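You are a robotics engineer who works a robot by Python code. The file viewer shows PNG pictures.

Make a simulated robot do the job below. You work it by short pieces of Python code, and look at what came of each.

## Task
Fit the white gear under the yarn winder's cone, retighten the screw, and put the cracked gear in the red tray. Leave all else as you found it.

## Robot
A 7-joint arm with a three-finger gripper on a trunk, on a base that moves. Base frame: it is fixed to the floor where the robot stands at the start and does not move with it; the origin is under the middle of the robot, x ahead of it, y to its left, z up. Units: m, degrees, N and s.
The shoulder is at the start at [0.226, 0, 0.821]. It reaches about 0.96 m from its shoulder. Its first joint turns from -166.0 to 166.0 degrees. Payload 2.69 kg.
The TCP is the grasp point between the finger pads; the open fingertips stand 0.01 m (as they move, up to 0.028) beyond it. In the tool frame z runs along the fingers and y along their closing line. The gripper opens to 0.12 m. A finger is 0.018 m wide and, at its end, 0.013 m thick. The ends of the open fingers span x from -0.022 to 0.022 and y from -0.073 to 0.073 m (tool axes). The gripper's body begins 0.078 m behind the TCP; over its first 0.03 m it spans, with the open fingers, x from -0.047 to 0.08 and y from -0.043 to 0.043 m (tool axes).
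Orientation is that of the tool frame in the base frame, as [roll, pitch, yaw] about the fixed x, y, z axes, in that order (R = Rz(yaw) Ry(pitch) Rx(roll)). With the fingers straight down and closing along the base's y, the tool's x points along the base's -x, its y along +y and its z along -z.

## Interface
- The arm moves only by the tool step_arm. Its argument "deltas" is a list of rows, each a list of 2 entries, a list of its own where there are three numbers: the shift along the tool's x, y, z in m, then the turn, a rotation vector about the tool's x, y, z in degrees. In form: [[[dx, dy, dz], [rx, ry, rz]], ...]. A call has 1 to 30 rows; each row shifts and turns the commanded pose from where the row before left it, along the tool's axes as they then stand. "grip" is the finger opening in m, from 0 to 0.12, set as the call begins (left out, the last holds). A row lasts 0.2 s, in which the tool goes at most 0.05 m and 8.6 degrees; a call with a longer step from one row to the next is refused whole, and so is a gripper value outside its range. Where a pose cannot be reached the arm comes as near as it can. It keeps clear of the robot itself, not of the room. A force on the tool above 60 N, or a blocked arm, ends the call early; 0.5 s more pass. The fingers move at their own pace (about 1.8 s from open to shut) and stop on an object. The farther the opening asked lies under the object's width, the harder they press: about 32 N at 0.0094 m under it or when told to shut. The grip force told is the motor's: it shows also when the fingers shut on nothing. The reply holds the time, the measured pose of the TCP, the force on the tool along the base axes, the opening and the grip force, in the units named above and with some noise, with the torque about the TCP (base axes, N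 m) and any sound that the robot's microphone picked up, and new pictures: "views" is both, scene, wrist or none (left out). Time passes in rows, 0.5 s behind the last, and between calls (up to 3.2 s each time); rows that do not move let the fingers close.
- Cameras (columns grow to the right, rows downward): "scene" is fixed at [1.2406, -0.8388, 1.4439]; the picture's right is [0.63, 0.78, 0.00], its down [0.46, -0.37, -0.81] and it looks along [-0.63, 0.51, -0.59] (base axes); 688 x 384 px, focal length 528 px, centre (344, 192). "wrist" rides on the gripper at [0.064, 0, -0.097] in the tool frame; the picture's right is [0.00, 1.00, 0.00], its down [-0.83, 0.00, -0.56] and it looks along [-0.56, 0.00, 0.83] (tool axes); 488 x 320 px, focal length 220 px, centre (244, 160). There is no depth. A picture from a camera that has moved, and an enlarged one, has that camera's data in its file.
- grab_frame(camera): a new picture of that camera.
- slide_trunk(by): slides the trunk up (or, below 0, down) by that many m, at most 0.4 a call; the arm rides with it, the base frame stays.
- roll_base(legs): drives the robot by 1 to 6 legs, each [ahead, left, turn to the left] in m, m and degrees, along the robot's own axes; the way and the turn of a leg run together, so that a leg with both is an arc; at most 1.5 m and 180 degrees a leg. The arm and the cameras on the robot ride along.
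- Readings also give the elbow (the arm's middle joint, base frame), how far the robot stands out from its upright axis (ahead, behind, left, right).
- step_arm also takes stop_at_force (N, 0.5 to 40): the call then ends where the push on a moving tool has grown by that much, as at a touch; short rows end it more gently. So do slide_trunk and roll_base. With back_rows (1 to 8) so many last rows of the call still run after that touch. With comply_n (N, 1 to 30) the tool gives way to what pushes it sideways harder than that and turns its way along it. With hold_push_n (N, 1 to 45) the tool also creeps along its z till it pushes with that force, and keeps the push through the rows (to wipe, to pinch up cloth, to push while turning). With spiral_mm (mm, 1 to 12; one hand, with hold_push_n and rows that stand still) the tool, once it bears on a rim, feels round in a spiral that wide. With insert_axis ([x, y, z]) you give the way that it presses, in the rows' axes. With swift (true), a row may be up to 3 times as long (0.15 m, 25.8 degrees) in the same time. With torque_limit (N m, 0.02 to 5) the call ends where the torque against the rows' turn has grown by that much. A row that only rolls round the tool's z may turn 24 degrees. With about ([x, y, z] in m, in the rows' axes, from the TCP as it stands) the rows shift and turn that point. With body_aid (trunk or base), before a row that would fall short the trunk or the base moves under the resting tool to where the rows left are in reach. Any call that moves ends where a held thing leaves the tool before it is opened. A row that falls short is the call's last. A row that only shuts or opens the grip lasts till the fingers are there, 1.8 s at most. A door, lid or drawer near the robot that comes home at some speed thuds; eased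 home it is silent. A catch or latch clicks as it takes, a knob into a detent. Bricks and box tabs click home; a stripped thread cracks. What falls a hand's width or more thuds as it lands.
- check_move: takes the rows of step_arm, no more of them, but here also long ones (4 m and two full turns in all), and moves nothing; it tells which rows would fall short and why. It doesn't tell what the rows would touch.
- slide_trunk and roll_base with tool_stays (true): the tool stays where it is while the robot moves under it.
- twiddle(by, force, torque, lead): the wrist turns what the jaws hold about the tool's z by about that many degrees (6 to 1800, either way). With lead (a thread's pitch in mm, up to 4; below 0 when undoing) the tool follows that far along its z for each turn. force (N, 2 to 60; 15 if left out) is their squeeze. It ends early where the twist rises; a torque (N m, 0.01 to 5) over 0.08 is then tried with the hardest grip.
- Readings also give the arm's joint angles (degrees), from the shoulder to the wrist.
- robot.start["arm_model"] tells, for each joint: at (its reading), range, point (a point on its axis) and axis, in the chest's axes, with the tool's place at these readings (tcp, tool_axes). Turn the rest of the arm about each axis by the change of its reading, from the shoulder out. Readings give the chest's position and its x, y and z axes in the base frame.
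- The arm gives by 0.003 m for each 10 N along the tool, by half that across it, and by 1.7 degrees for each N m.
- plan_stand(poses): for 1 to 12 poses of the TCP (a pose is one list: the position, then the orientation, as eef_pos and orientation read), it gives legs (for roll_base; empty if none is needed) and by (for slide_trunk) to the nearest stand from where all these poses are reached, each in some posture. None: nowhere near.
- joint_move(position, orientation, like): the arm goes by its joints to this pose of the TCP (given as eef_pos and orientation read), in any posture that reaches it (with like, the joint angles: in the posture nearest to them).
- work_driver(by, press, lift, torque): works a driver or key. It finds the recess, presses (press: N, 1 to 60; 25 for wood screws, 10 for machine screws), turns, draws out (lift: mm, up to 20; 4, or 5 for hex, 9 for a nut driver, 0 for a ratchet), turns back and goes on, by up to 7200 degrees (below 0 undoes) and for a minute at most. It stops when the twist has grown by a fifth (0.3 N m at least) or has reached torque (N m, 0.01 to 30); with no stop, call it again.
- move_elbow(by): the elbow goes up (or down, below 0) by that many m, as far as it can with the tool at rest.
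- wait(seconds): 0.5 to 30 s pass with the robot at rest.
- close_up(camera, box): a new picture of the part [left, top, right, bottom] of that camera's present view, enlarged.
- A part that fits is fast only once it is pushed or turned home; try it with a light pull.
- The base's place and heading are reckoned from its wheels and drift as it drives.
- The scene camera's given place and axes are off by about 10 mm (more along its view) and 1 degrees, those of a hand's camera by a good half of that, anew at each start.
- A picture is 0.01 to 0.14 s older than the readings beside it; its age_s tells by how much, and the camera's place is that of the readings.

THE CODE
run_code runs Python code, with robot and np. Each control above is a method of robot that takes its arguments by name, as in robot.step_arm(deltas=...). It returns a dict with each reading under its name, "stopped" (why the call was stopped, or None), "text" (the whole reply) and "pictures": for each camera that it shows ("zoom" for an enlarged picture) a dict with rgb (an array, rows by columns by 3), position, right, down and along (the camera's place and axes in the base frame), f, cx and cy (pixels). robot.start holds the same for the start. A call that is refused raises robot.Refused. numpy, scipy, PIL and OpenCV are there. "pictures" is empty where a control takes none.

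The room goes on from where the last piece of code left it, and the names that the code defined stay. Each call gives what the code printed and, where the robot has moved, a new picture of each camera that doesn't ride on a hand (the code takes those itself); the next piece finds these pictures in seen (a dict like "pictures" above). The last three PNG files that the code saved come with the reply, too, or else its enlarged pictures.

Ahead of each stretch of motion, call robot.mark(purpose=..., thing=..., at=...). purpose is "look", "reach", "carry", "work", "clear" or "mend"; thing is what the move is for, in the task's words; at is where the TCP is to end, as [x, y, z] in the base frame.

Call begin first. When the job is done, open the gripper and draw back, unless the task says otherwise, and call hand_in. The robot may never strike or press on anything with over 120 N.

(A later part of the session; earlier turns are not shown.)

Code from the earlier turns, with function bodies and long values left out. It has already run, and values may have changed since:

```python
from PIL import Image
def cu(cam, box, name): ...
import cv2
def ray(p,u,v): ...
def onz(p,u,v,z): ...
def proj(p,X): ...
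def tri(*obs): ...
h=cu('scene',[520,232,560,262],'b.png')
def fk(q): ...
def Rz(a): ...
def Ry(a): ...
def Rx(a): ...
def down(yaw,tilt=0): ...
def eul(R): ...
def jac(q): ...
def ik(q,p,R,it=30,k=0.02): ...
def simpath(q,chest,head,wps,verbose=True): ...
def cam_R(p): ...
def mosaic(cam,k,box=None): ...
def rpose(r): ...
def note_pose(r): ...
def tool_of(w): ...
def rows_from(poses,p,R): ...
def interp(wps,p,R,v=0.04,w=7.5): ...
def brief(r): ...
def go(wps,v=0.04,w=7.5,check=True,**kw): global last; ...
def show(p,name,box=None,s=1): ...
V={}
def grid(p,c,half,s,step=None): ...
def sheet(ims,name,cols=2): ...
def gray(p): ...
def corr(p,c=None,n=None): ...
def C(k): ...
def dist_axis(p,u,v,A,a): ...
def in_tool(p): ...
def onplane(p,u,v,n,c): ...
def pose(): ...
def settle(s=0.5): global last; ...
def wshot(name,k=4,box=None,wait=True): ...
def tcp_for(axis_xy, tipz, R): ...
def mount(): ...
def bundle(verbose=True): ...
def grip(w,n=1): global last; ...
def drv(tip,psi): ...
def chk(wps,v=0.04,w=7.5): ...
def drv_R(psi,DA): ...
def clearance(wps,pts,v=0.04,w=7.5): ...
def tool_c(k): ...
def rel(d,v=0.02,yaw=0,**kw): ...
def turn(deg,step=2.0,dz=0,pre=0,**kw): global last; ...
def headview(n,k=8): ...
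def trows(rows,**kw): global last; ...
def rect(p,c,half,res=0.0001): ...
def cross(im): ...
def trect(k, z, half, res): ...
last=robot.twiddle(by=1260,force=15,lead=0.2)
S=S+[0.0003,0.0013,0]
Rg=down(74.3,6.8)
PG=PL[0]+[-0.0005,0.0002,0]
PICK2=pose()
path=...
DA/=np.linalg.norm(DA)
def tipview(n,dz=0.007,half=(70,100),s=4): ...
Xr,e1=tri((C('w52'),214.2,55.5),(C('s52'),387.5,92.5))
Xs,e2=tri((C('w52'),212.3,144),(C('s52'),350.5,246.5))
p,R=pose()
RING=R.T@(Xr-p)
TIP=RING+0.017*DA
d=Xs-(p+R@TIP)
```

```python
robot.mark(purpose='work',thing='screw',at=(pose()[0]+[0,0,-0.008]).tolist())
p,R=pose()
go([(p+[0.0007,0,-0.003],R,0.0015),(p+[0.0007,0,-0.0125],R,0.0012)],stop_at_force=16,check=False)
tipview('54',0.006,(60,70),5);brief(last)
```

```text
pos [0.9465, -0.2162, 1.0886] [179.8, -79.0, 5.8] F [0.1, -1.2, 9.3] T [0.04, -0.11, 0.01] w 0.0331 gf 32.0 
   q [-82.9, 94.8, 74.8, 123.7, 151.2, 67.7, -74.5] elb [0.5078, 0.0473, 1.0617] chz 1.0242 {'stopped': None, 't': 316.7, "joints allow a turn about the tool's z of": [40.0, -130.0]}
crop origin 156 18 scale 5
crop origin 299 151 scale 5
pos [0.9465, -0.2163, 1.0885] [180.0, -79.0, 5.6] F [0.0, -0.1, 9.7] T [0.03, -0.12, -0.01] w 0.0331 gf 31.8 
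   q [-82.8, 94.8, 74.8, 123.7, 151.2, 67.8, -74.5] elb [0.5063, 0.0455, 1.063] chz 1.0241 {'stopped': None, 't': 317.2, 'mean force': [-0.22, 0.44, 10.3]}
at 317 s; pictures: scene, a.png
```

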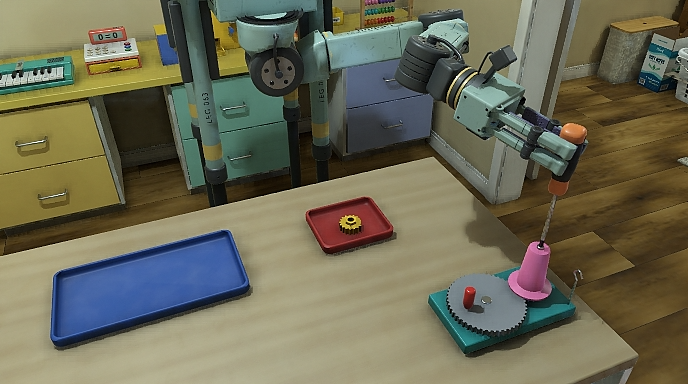

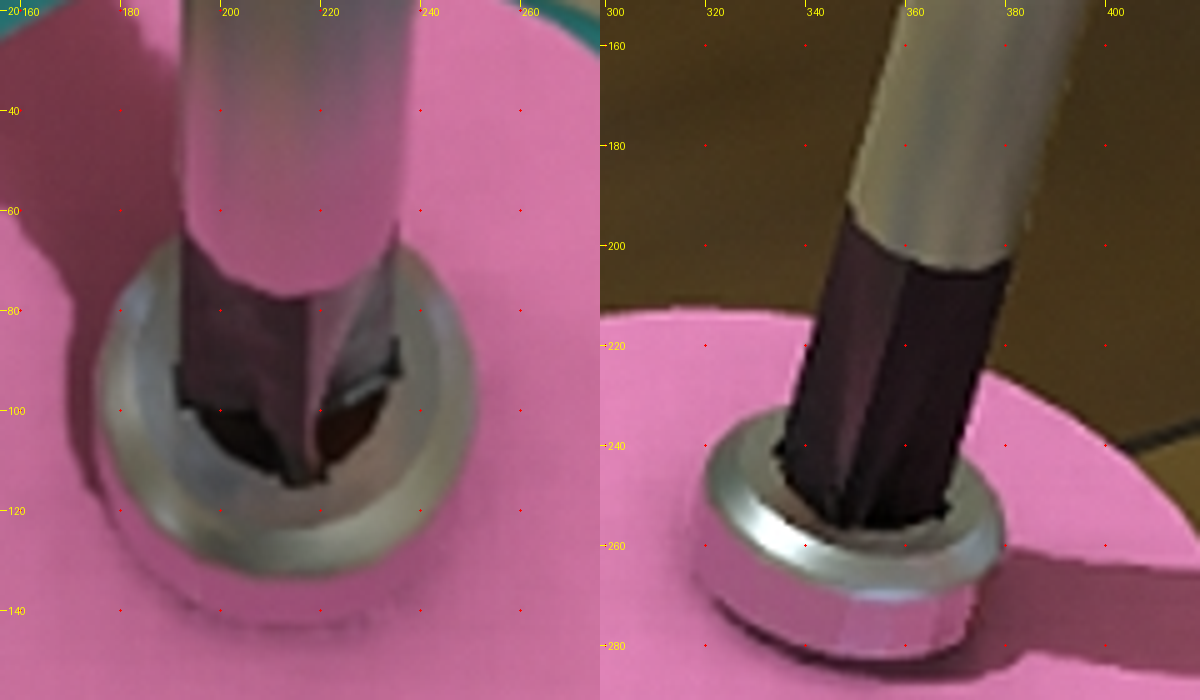

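```python
turn(-7,step=1.5,pre=-0.0008,torque_limit=0.45)
for i in range(4):
    if last['stopped'] or abs(last['ft_torque'][2])>0.38: break
    turn(-4,step=1.3,torque_limit=max(0.15,0.48-abs(last['ft_torque'][2])))
print(last['text'][-300:])
tipview('55',0.006,(60,70),5);brief(last)
V['s56']=mosaic('scene',4,[344,192,688,384]);A=gray(V['s49']);B=gray(V['s56'])
for (x,y) in [(1860,1010),(2280,850),(1723,810)]:
    print(np.round(cv2.phaseCorrelate(A[y-50:y+50,x-50:x+50].copy(),B[y-384-50:y-384+50,x-1376-50:x-1376+50].copy(),cv2.createHanningWindow((100,100),cv2.CV_32F))[0],1))
```

```text
psi -1.3 tip [ 0.9612 -0.2142  0.9153] F [0.7, -1.0, 9.8] T [-0.05, -0.15, 0.02] elb 1.0585 None {}
psi -4.9 tip [ 0.9613 -0.2138  0.9155] F [0.6, -0.6, 12.2] T [-0.17, -0.24, 0.26] elb 1.0537 None {}
psi -8.8 tip [ 0.9609 -0.2139  0.9157] F [1.0, -0.8, 10.4] T [-0.21, -0.26, 0.32] elb 1.0542 None {}
psi -12.5 tip [ 0.9613 -0.214   0.9158] F [-0.6, -1.9, 12.5] T [-0.27, -0.14, 0.44] elb 1.0581 None {}
ut the tool's z of: [50.0, -190.0]
trunk travel left (down, up): [-0.602, 0.012]
robot x, y, heading: [0.1139, -0.1992, -16.7]
stands out: [0.833, 0.306, 0.427, 0.306]
chest position: [0.2336, -0.2373, 1.0244]
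chest axes: [[0.9582, -0.2863, 0.0011], [0.2863, 0.9582, 0.0004], [-0.0011, -0.0001, 1.0]]
crop origin 162 10 scale 5
crop origin 299 151 scale 5
pos [0.9456, -0.2099, 1.0888] [177.4, -79.2, -9.9] F [-0.3, -1.0, 11.7] T [-0.27, -0.19, 0.44] w 0.0331 gf 31.3 
   q [-92.3, 94.2, 75.2, 120.6, 137.6, 39.9, -59.5] elb [0.4542, 0.0766, 1.0581] chz 1.0246 {'stopped': None, 't': 322.9, 'mean force': [0.15, -1.43, 11.41]}
[-0.1 -0. ]
[-0.1  0.1]
[0.1 0. ]
at 323 s; pictures: scene, a.png
```

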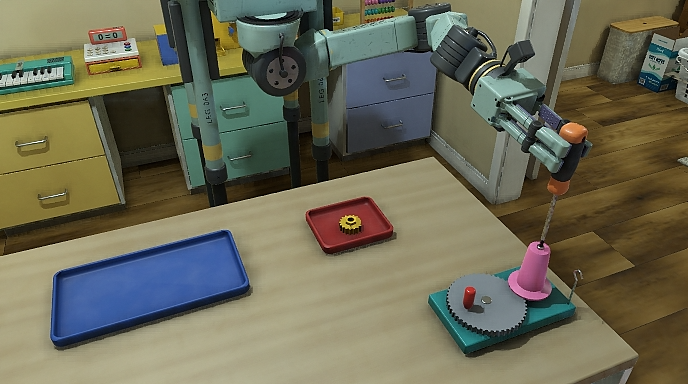

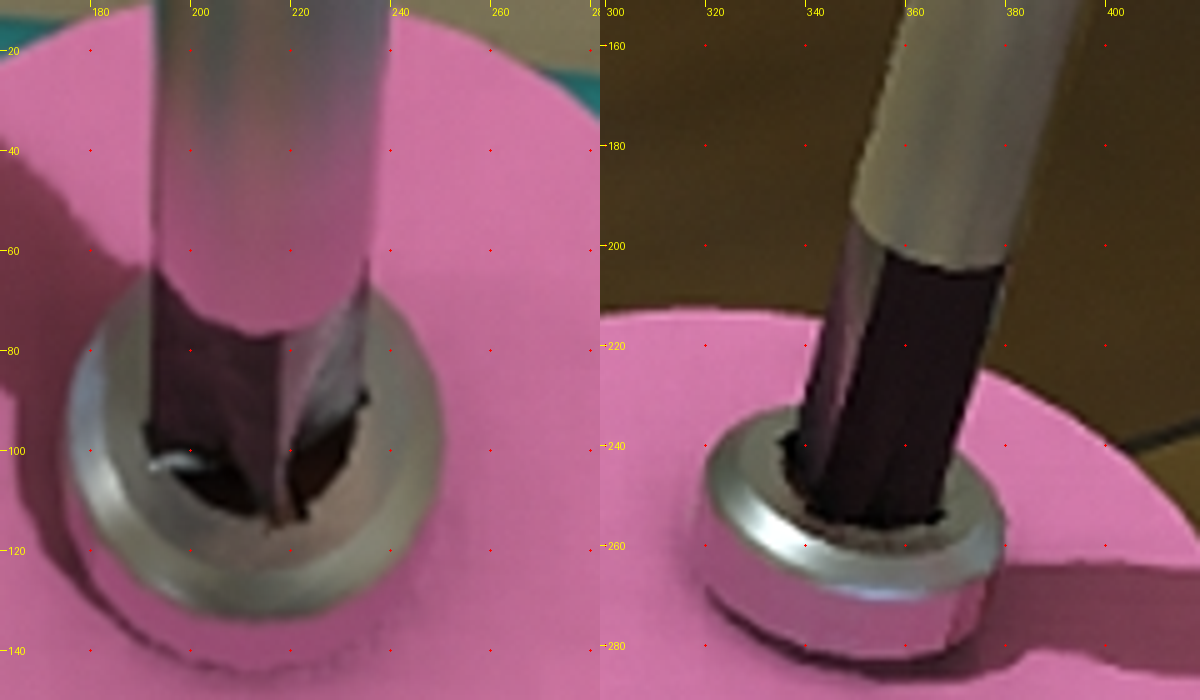

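```python
turn(-2.4,step=0.8,torque_limit=0.15);print(last['text'])
Rp=down(75,6.8);Pp=PICK2[0]+[-0.0005,0,0.0003]
p,R=pose();R2=Rz(3)@R
path=[(p+[0,0,0.001],R2,0.002),(p+[0,0,0.012],R2,0.006),(p+[0,0,0.035],R2,0.025),([0.86,-0.42,1.10],down(150,-55)),([0.66,-0.66,1.0],down(105,-20)),(Pp+[0,0,0.035],Rp),(Pp+[0,0,0.016],Rp,0.012)]
chk(path,w=8.4,v=0.048)
print(min((pi+Ri@TIP)[2] for pi,Ri in interp(path,p,R,0.048,8.4)[4:-4]))
_=simpath(np.array(last['joint angles']),np.array(last['chest position']),-16.6,[('p',w_[0],w_[1]) for w_ in path])
```

```text
psi -12.7 tip [ 0.9609 -0.2143  0.9157] F [-0.7, -0.8, 2.2] T [-0.09, 0.05, 0.47] elb 1.0583 stopped in row 3: the torque grew by the amount asked; the commanded pose is now the measured one {}
t: 323.9
eef_pos: [0.9453, -0.2095, 1.0894]
orientation: [174.7, -79.3, -7.3]
wrist_force: [-0.7, -0.8, 2.2]
ft_torque: [-0.09, 0.05, 0.47]
gripper_width: 0.0331
grasp_force: 31.7
joint angles: [-92.4, 94.0, 75.0, 120.4, 137.0, 39.6, -59.1]
elbow: [0.4542, 0.0727, 1.0583]
joints allow a turn about the tool's z of: [50.0, -200.0]
trunk travel left (down, up): [-0.601, 0.012]
robot x, y, heading: [0.1139, -0.1991, -16.7]
stands out: [0.833, 0.306, 0.427, 0.306]
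chest position: [0.2341, -0.2372, 1.0244]
chest axes: [[0.9582, -0.2862, 0.0004], [0.2862, 0.9582, 0.0001], [-0.0005, 0.0, 1.0]]
stopped in row 3: the torque grew by the amount asked; the commanded pose is now the measured one
23 every row is in reach
0.8645180428261217
p [-90.  91.  73. 121. 140.  46. -60.] err 0.000 0.0 dq 3 elbow [0.46 0.07 1.04]
p [-90.  91.  71. 121. 138.  47. -58.] err 0.000 0.0 dq 1 elbow [0.47 0.07 1.04]
p [-89.  92.  69. 119. 134.  48. -56.] err 0.000 0.0 dq 2 elbow [0.47 0.07 1.05]
p [-71. 105.  64. 119. 102.  64. -47.] err 0.000 0.0 dq 6 elbow [ 0.56 -0.01  1.13]
p [-28. 106.  72. 107.  78.  84. -25.] err 0.000 0.0 dq 6 elbow [ 0.67 -0.23  1.13]
p [  7. 102.  91.  87.  77.  97.  -5.] err 0.000 0.0 dq 6 elbow [ 0.64 -0.44  1.1 ]
p [  7. 101.  92.  88.  78.  95.  -6.] err 0.000 0.0 dq 1 elbow [ 0.64 -0.44  1.09]
at 324 s; pictures: scene
```

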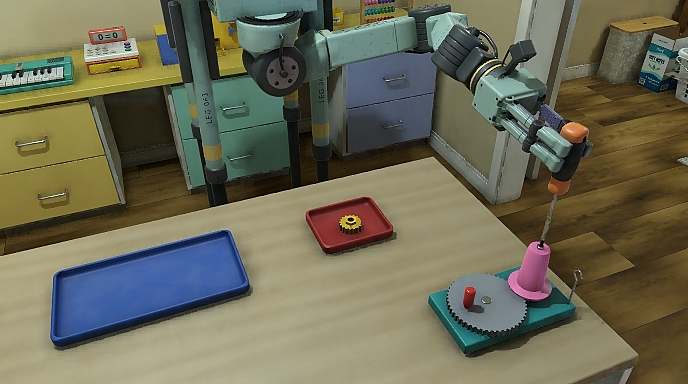

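```python
robot.mark(purpose='carry',thing='screwdriver',at=Pp.tolist())
go(path,w=8.4,v=0.048)
if not last['stopped']:
    go([(Pp+[0,0,-0.003],Rp)],v=0.003,stop_at_force=3,check=False)
wshot('w57');show(V['w57'],'a.png',box=(600,0,1600,1100),s=0.8)
sc=cu('scene',[50,260,222,356],'b.png')
h3=robot.close_up(camera='scene',box=[520,232,560,262])['pictures']['zoom'];sheet([Image.fromarray(h3['rgb']),Image.fromarray(h['rgb'])],'c.png')
```

```text
pos [0.5479, -0.7555, 0.8486] [179.8, 7.0, -105.8] F [-0.6, -0.7, -1.0] T [-0.03, 0.02, 0.0] w 0.0331 gf 31.9 
   q [6.5, 104.0, 95.6, 89.5, 75.1, 91.6, -5.4] elb [0.6404, -0.4355, 1.1063] chz 1.0235 {'stopped': None, 't': 329.0, "joints allow a turn about the tool's z of": [180.0, -170.0]}
pos [0.5517, -0.761, 0.8371] [180.0, 7.3, -105.3] F [-0.3, 0.8, 0.3] T [0.01, 0.02, 0.01] w 0.0331 gf 31.5 
   q [7.3, 103.1, 96.7, 88.2, 75.9, 91.2, -5.4] elb [0.6374, -0.4399, 1.0975] chz 1.0235 {'stopped': "stopped in row 6: the force on the tool changed by as much as was asked; the commanded pose now lies on the row's line, as far along as the tool got", 't': 330.8, "joints allow a turn about the tool's z of": [170.0, -170.0], 'stopped in row 6': "the force on the tool changed by as much as was asked; the commanded pose now lies on the row's line, as far along as the tool got"}
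b.png (384, 688, 3) {'position': array([ 1.2406, -0.8388,  1.4439]), 'right': array([0.6308, 0.776 , 0.    ]), 'down': array([ 0.4564, -0.371 , -0.8087]), 'along': array([-0.6275,  0.5101, -0.5882]), 'f': 2110.1, 'cx': 1176.0, 'cy': -272.0, 'age_s': 0.051}
at 331 s; pictures: scene, a.png, b.png, c.png
```

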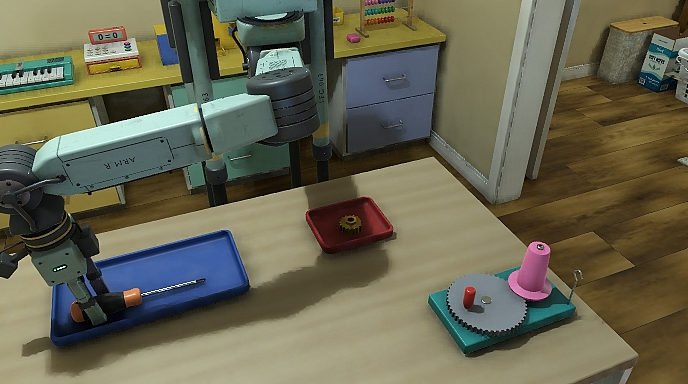

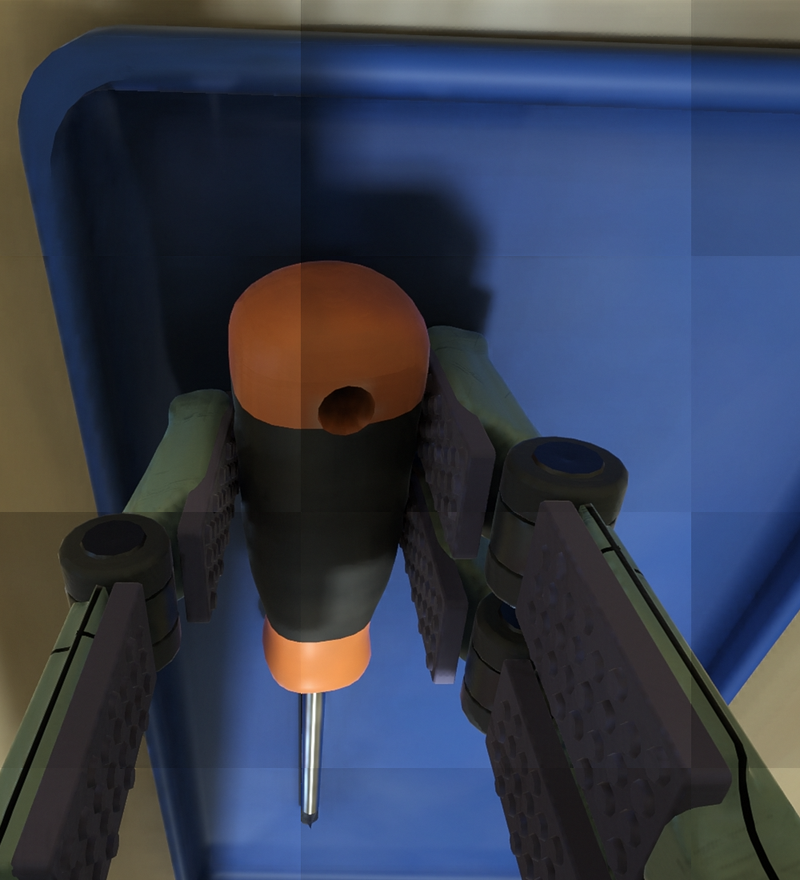

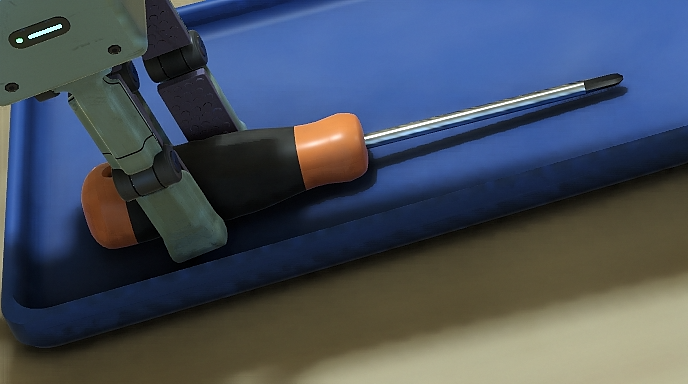

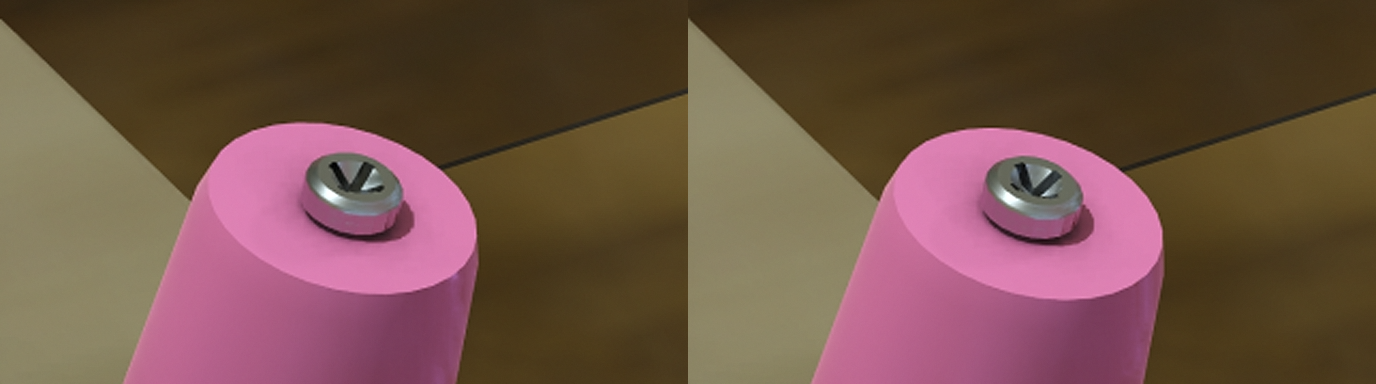

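```python
robot.mark(purpose='clear',thing='screwdriver',at=[0.5,-0.72,0.98])
grip(0.042)
p,R=pose()
go([(p+[0,0,0.015],R,0.008),(p+[0,0,0.05],R,0.02)])
go([([0.5,-0.72,0.98],down(65))],v=0.025,grip=0.12)
settle(2.0);brief(last)
V['sF']=mosaic('scene',4,[0,96,688,384])
sheet([Image.fromarray(V[k]['rgb']).crop((150,350,2450,1100)).resize((1533,500),Image.LANCZOS) for k in ('sF','s1')],'a.png',1)
```

```text
pos [0.5533, -0.7595, 0.8373] [179.9, 6.8, -105.3] F [0.1, -0.5, 0.0] T [0.02, 0.0, 0.02] w 0.0417 gf 0.1 
   q [7.0, 102.9, 96.5, 88.2, 75.9, 90.8, -5.1] elb [0.639, -0.4402, 1.1008] chz 1.0235 {'stopped': None, 't': 331.8, 'mean force': [-0.15, -0.26, 0.24], "joints allow a turn about the tool's z of": [170.0, -170.0]}
pos [0.5509, -0.7593, 0.8863] [179.9, 6.8, -105.3] F [0.3, 0.4, 0.0] T [0.01, -0.02, 0.01] w 0.0417 gf 0.1 
   q [7.0, 106.5, 93.2, 86.7, 72.6, 94.6, -4.3] elb [0.6339, -0.443, 1.1246] chz 1.0235 {'stopped': None, 't': 333.0, "joints allow a turn about the tool's z of": [170.0, -170.0]}
pos [0.5018, -0.7212, 0.9796] [-179.8, 0.1, -114.6] F [0.5, -0.7, 0.2] T [0.01, 0.01, -0.02] w 0.1188 gf 0.0 
   q [-0.6, 112.7, 80.5, 99.0, 66.3, 95.3, -3.3] elb [0.6385, -0.3915, 1.1669] chz 1.0235 {'stopped': None, 't': 334.5, "joints allow a turn about the tool's z of": [180.0, -170.0]}
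pos [0.5006, -0.7206, 0.9794] [-179.9, 0.2, -114.6] F [-0.2, 0.0, -0.2] T [-0.02, 0.02, 0.01] w 0.1201 gf 0.1 
   q [-0.6, 112.7, 80.6, 98.9, 66.2, 95.4, -3.3] elb [0.639, -0.391, 1.1676] chz 1.0235 {'stopped': None, 't': 336.5, 'mean force': [-0.08, 0.07, -0.1]}
at 336 s; pictures: scene, a.png
```

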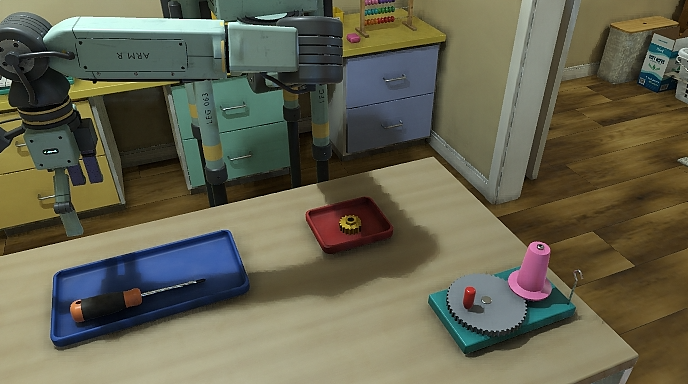

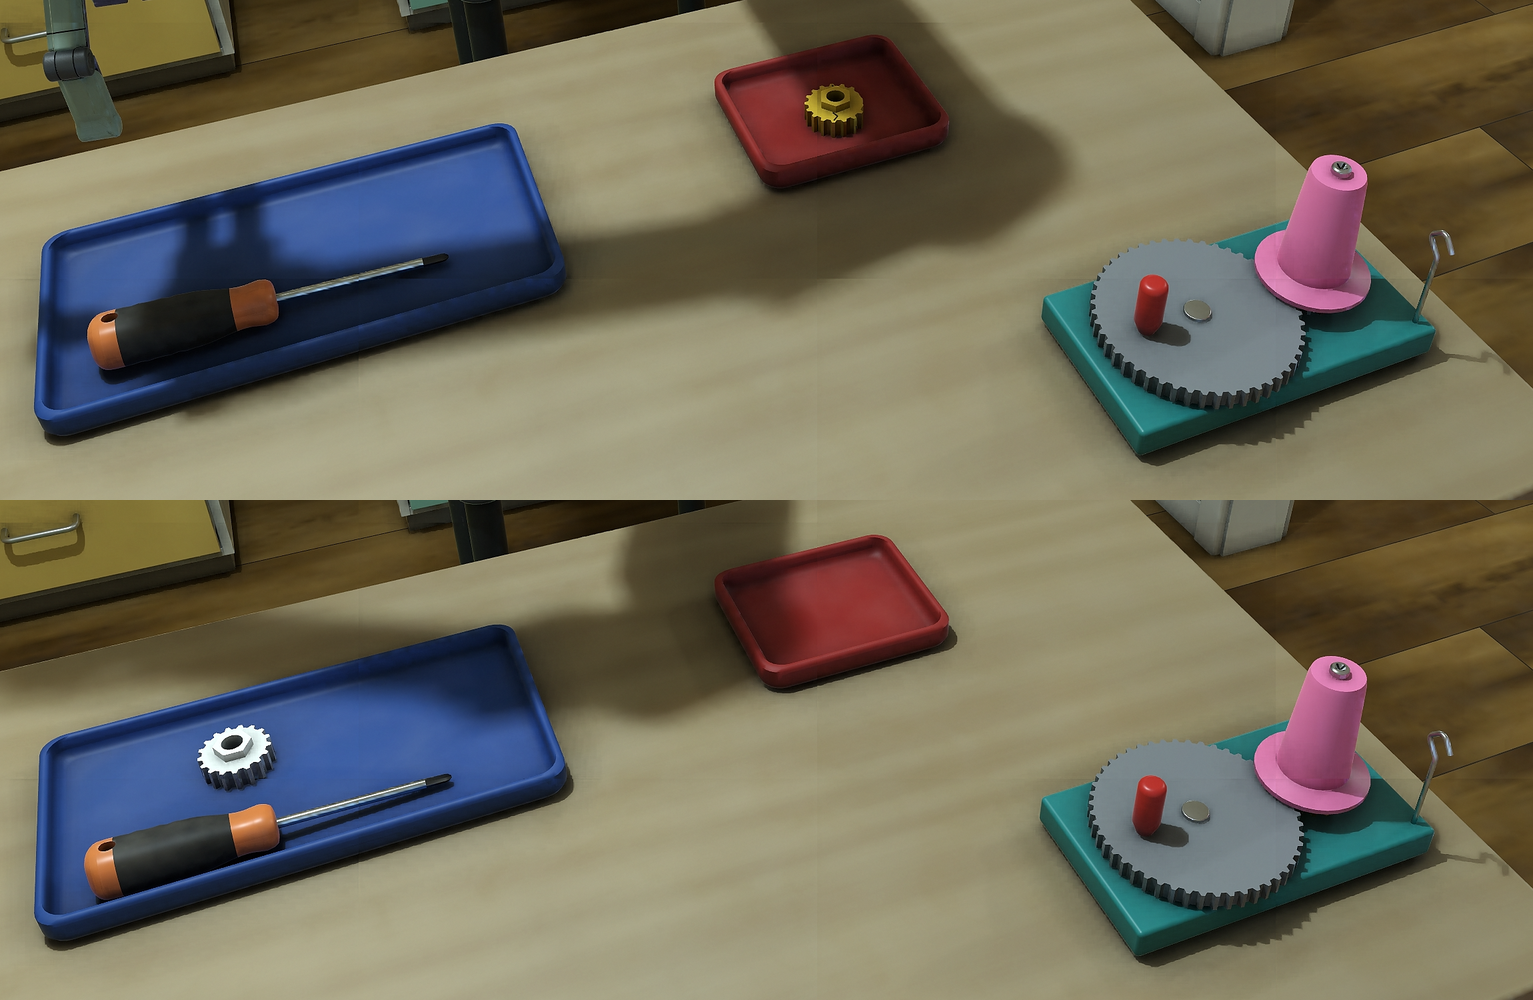

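Request:
hand_in()

```text
Handed in.
```

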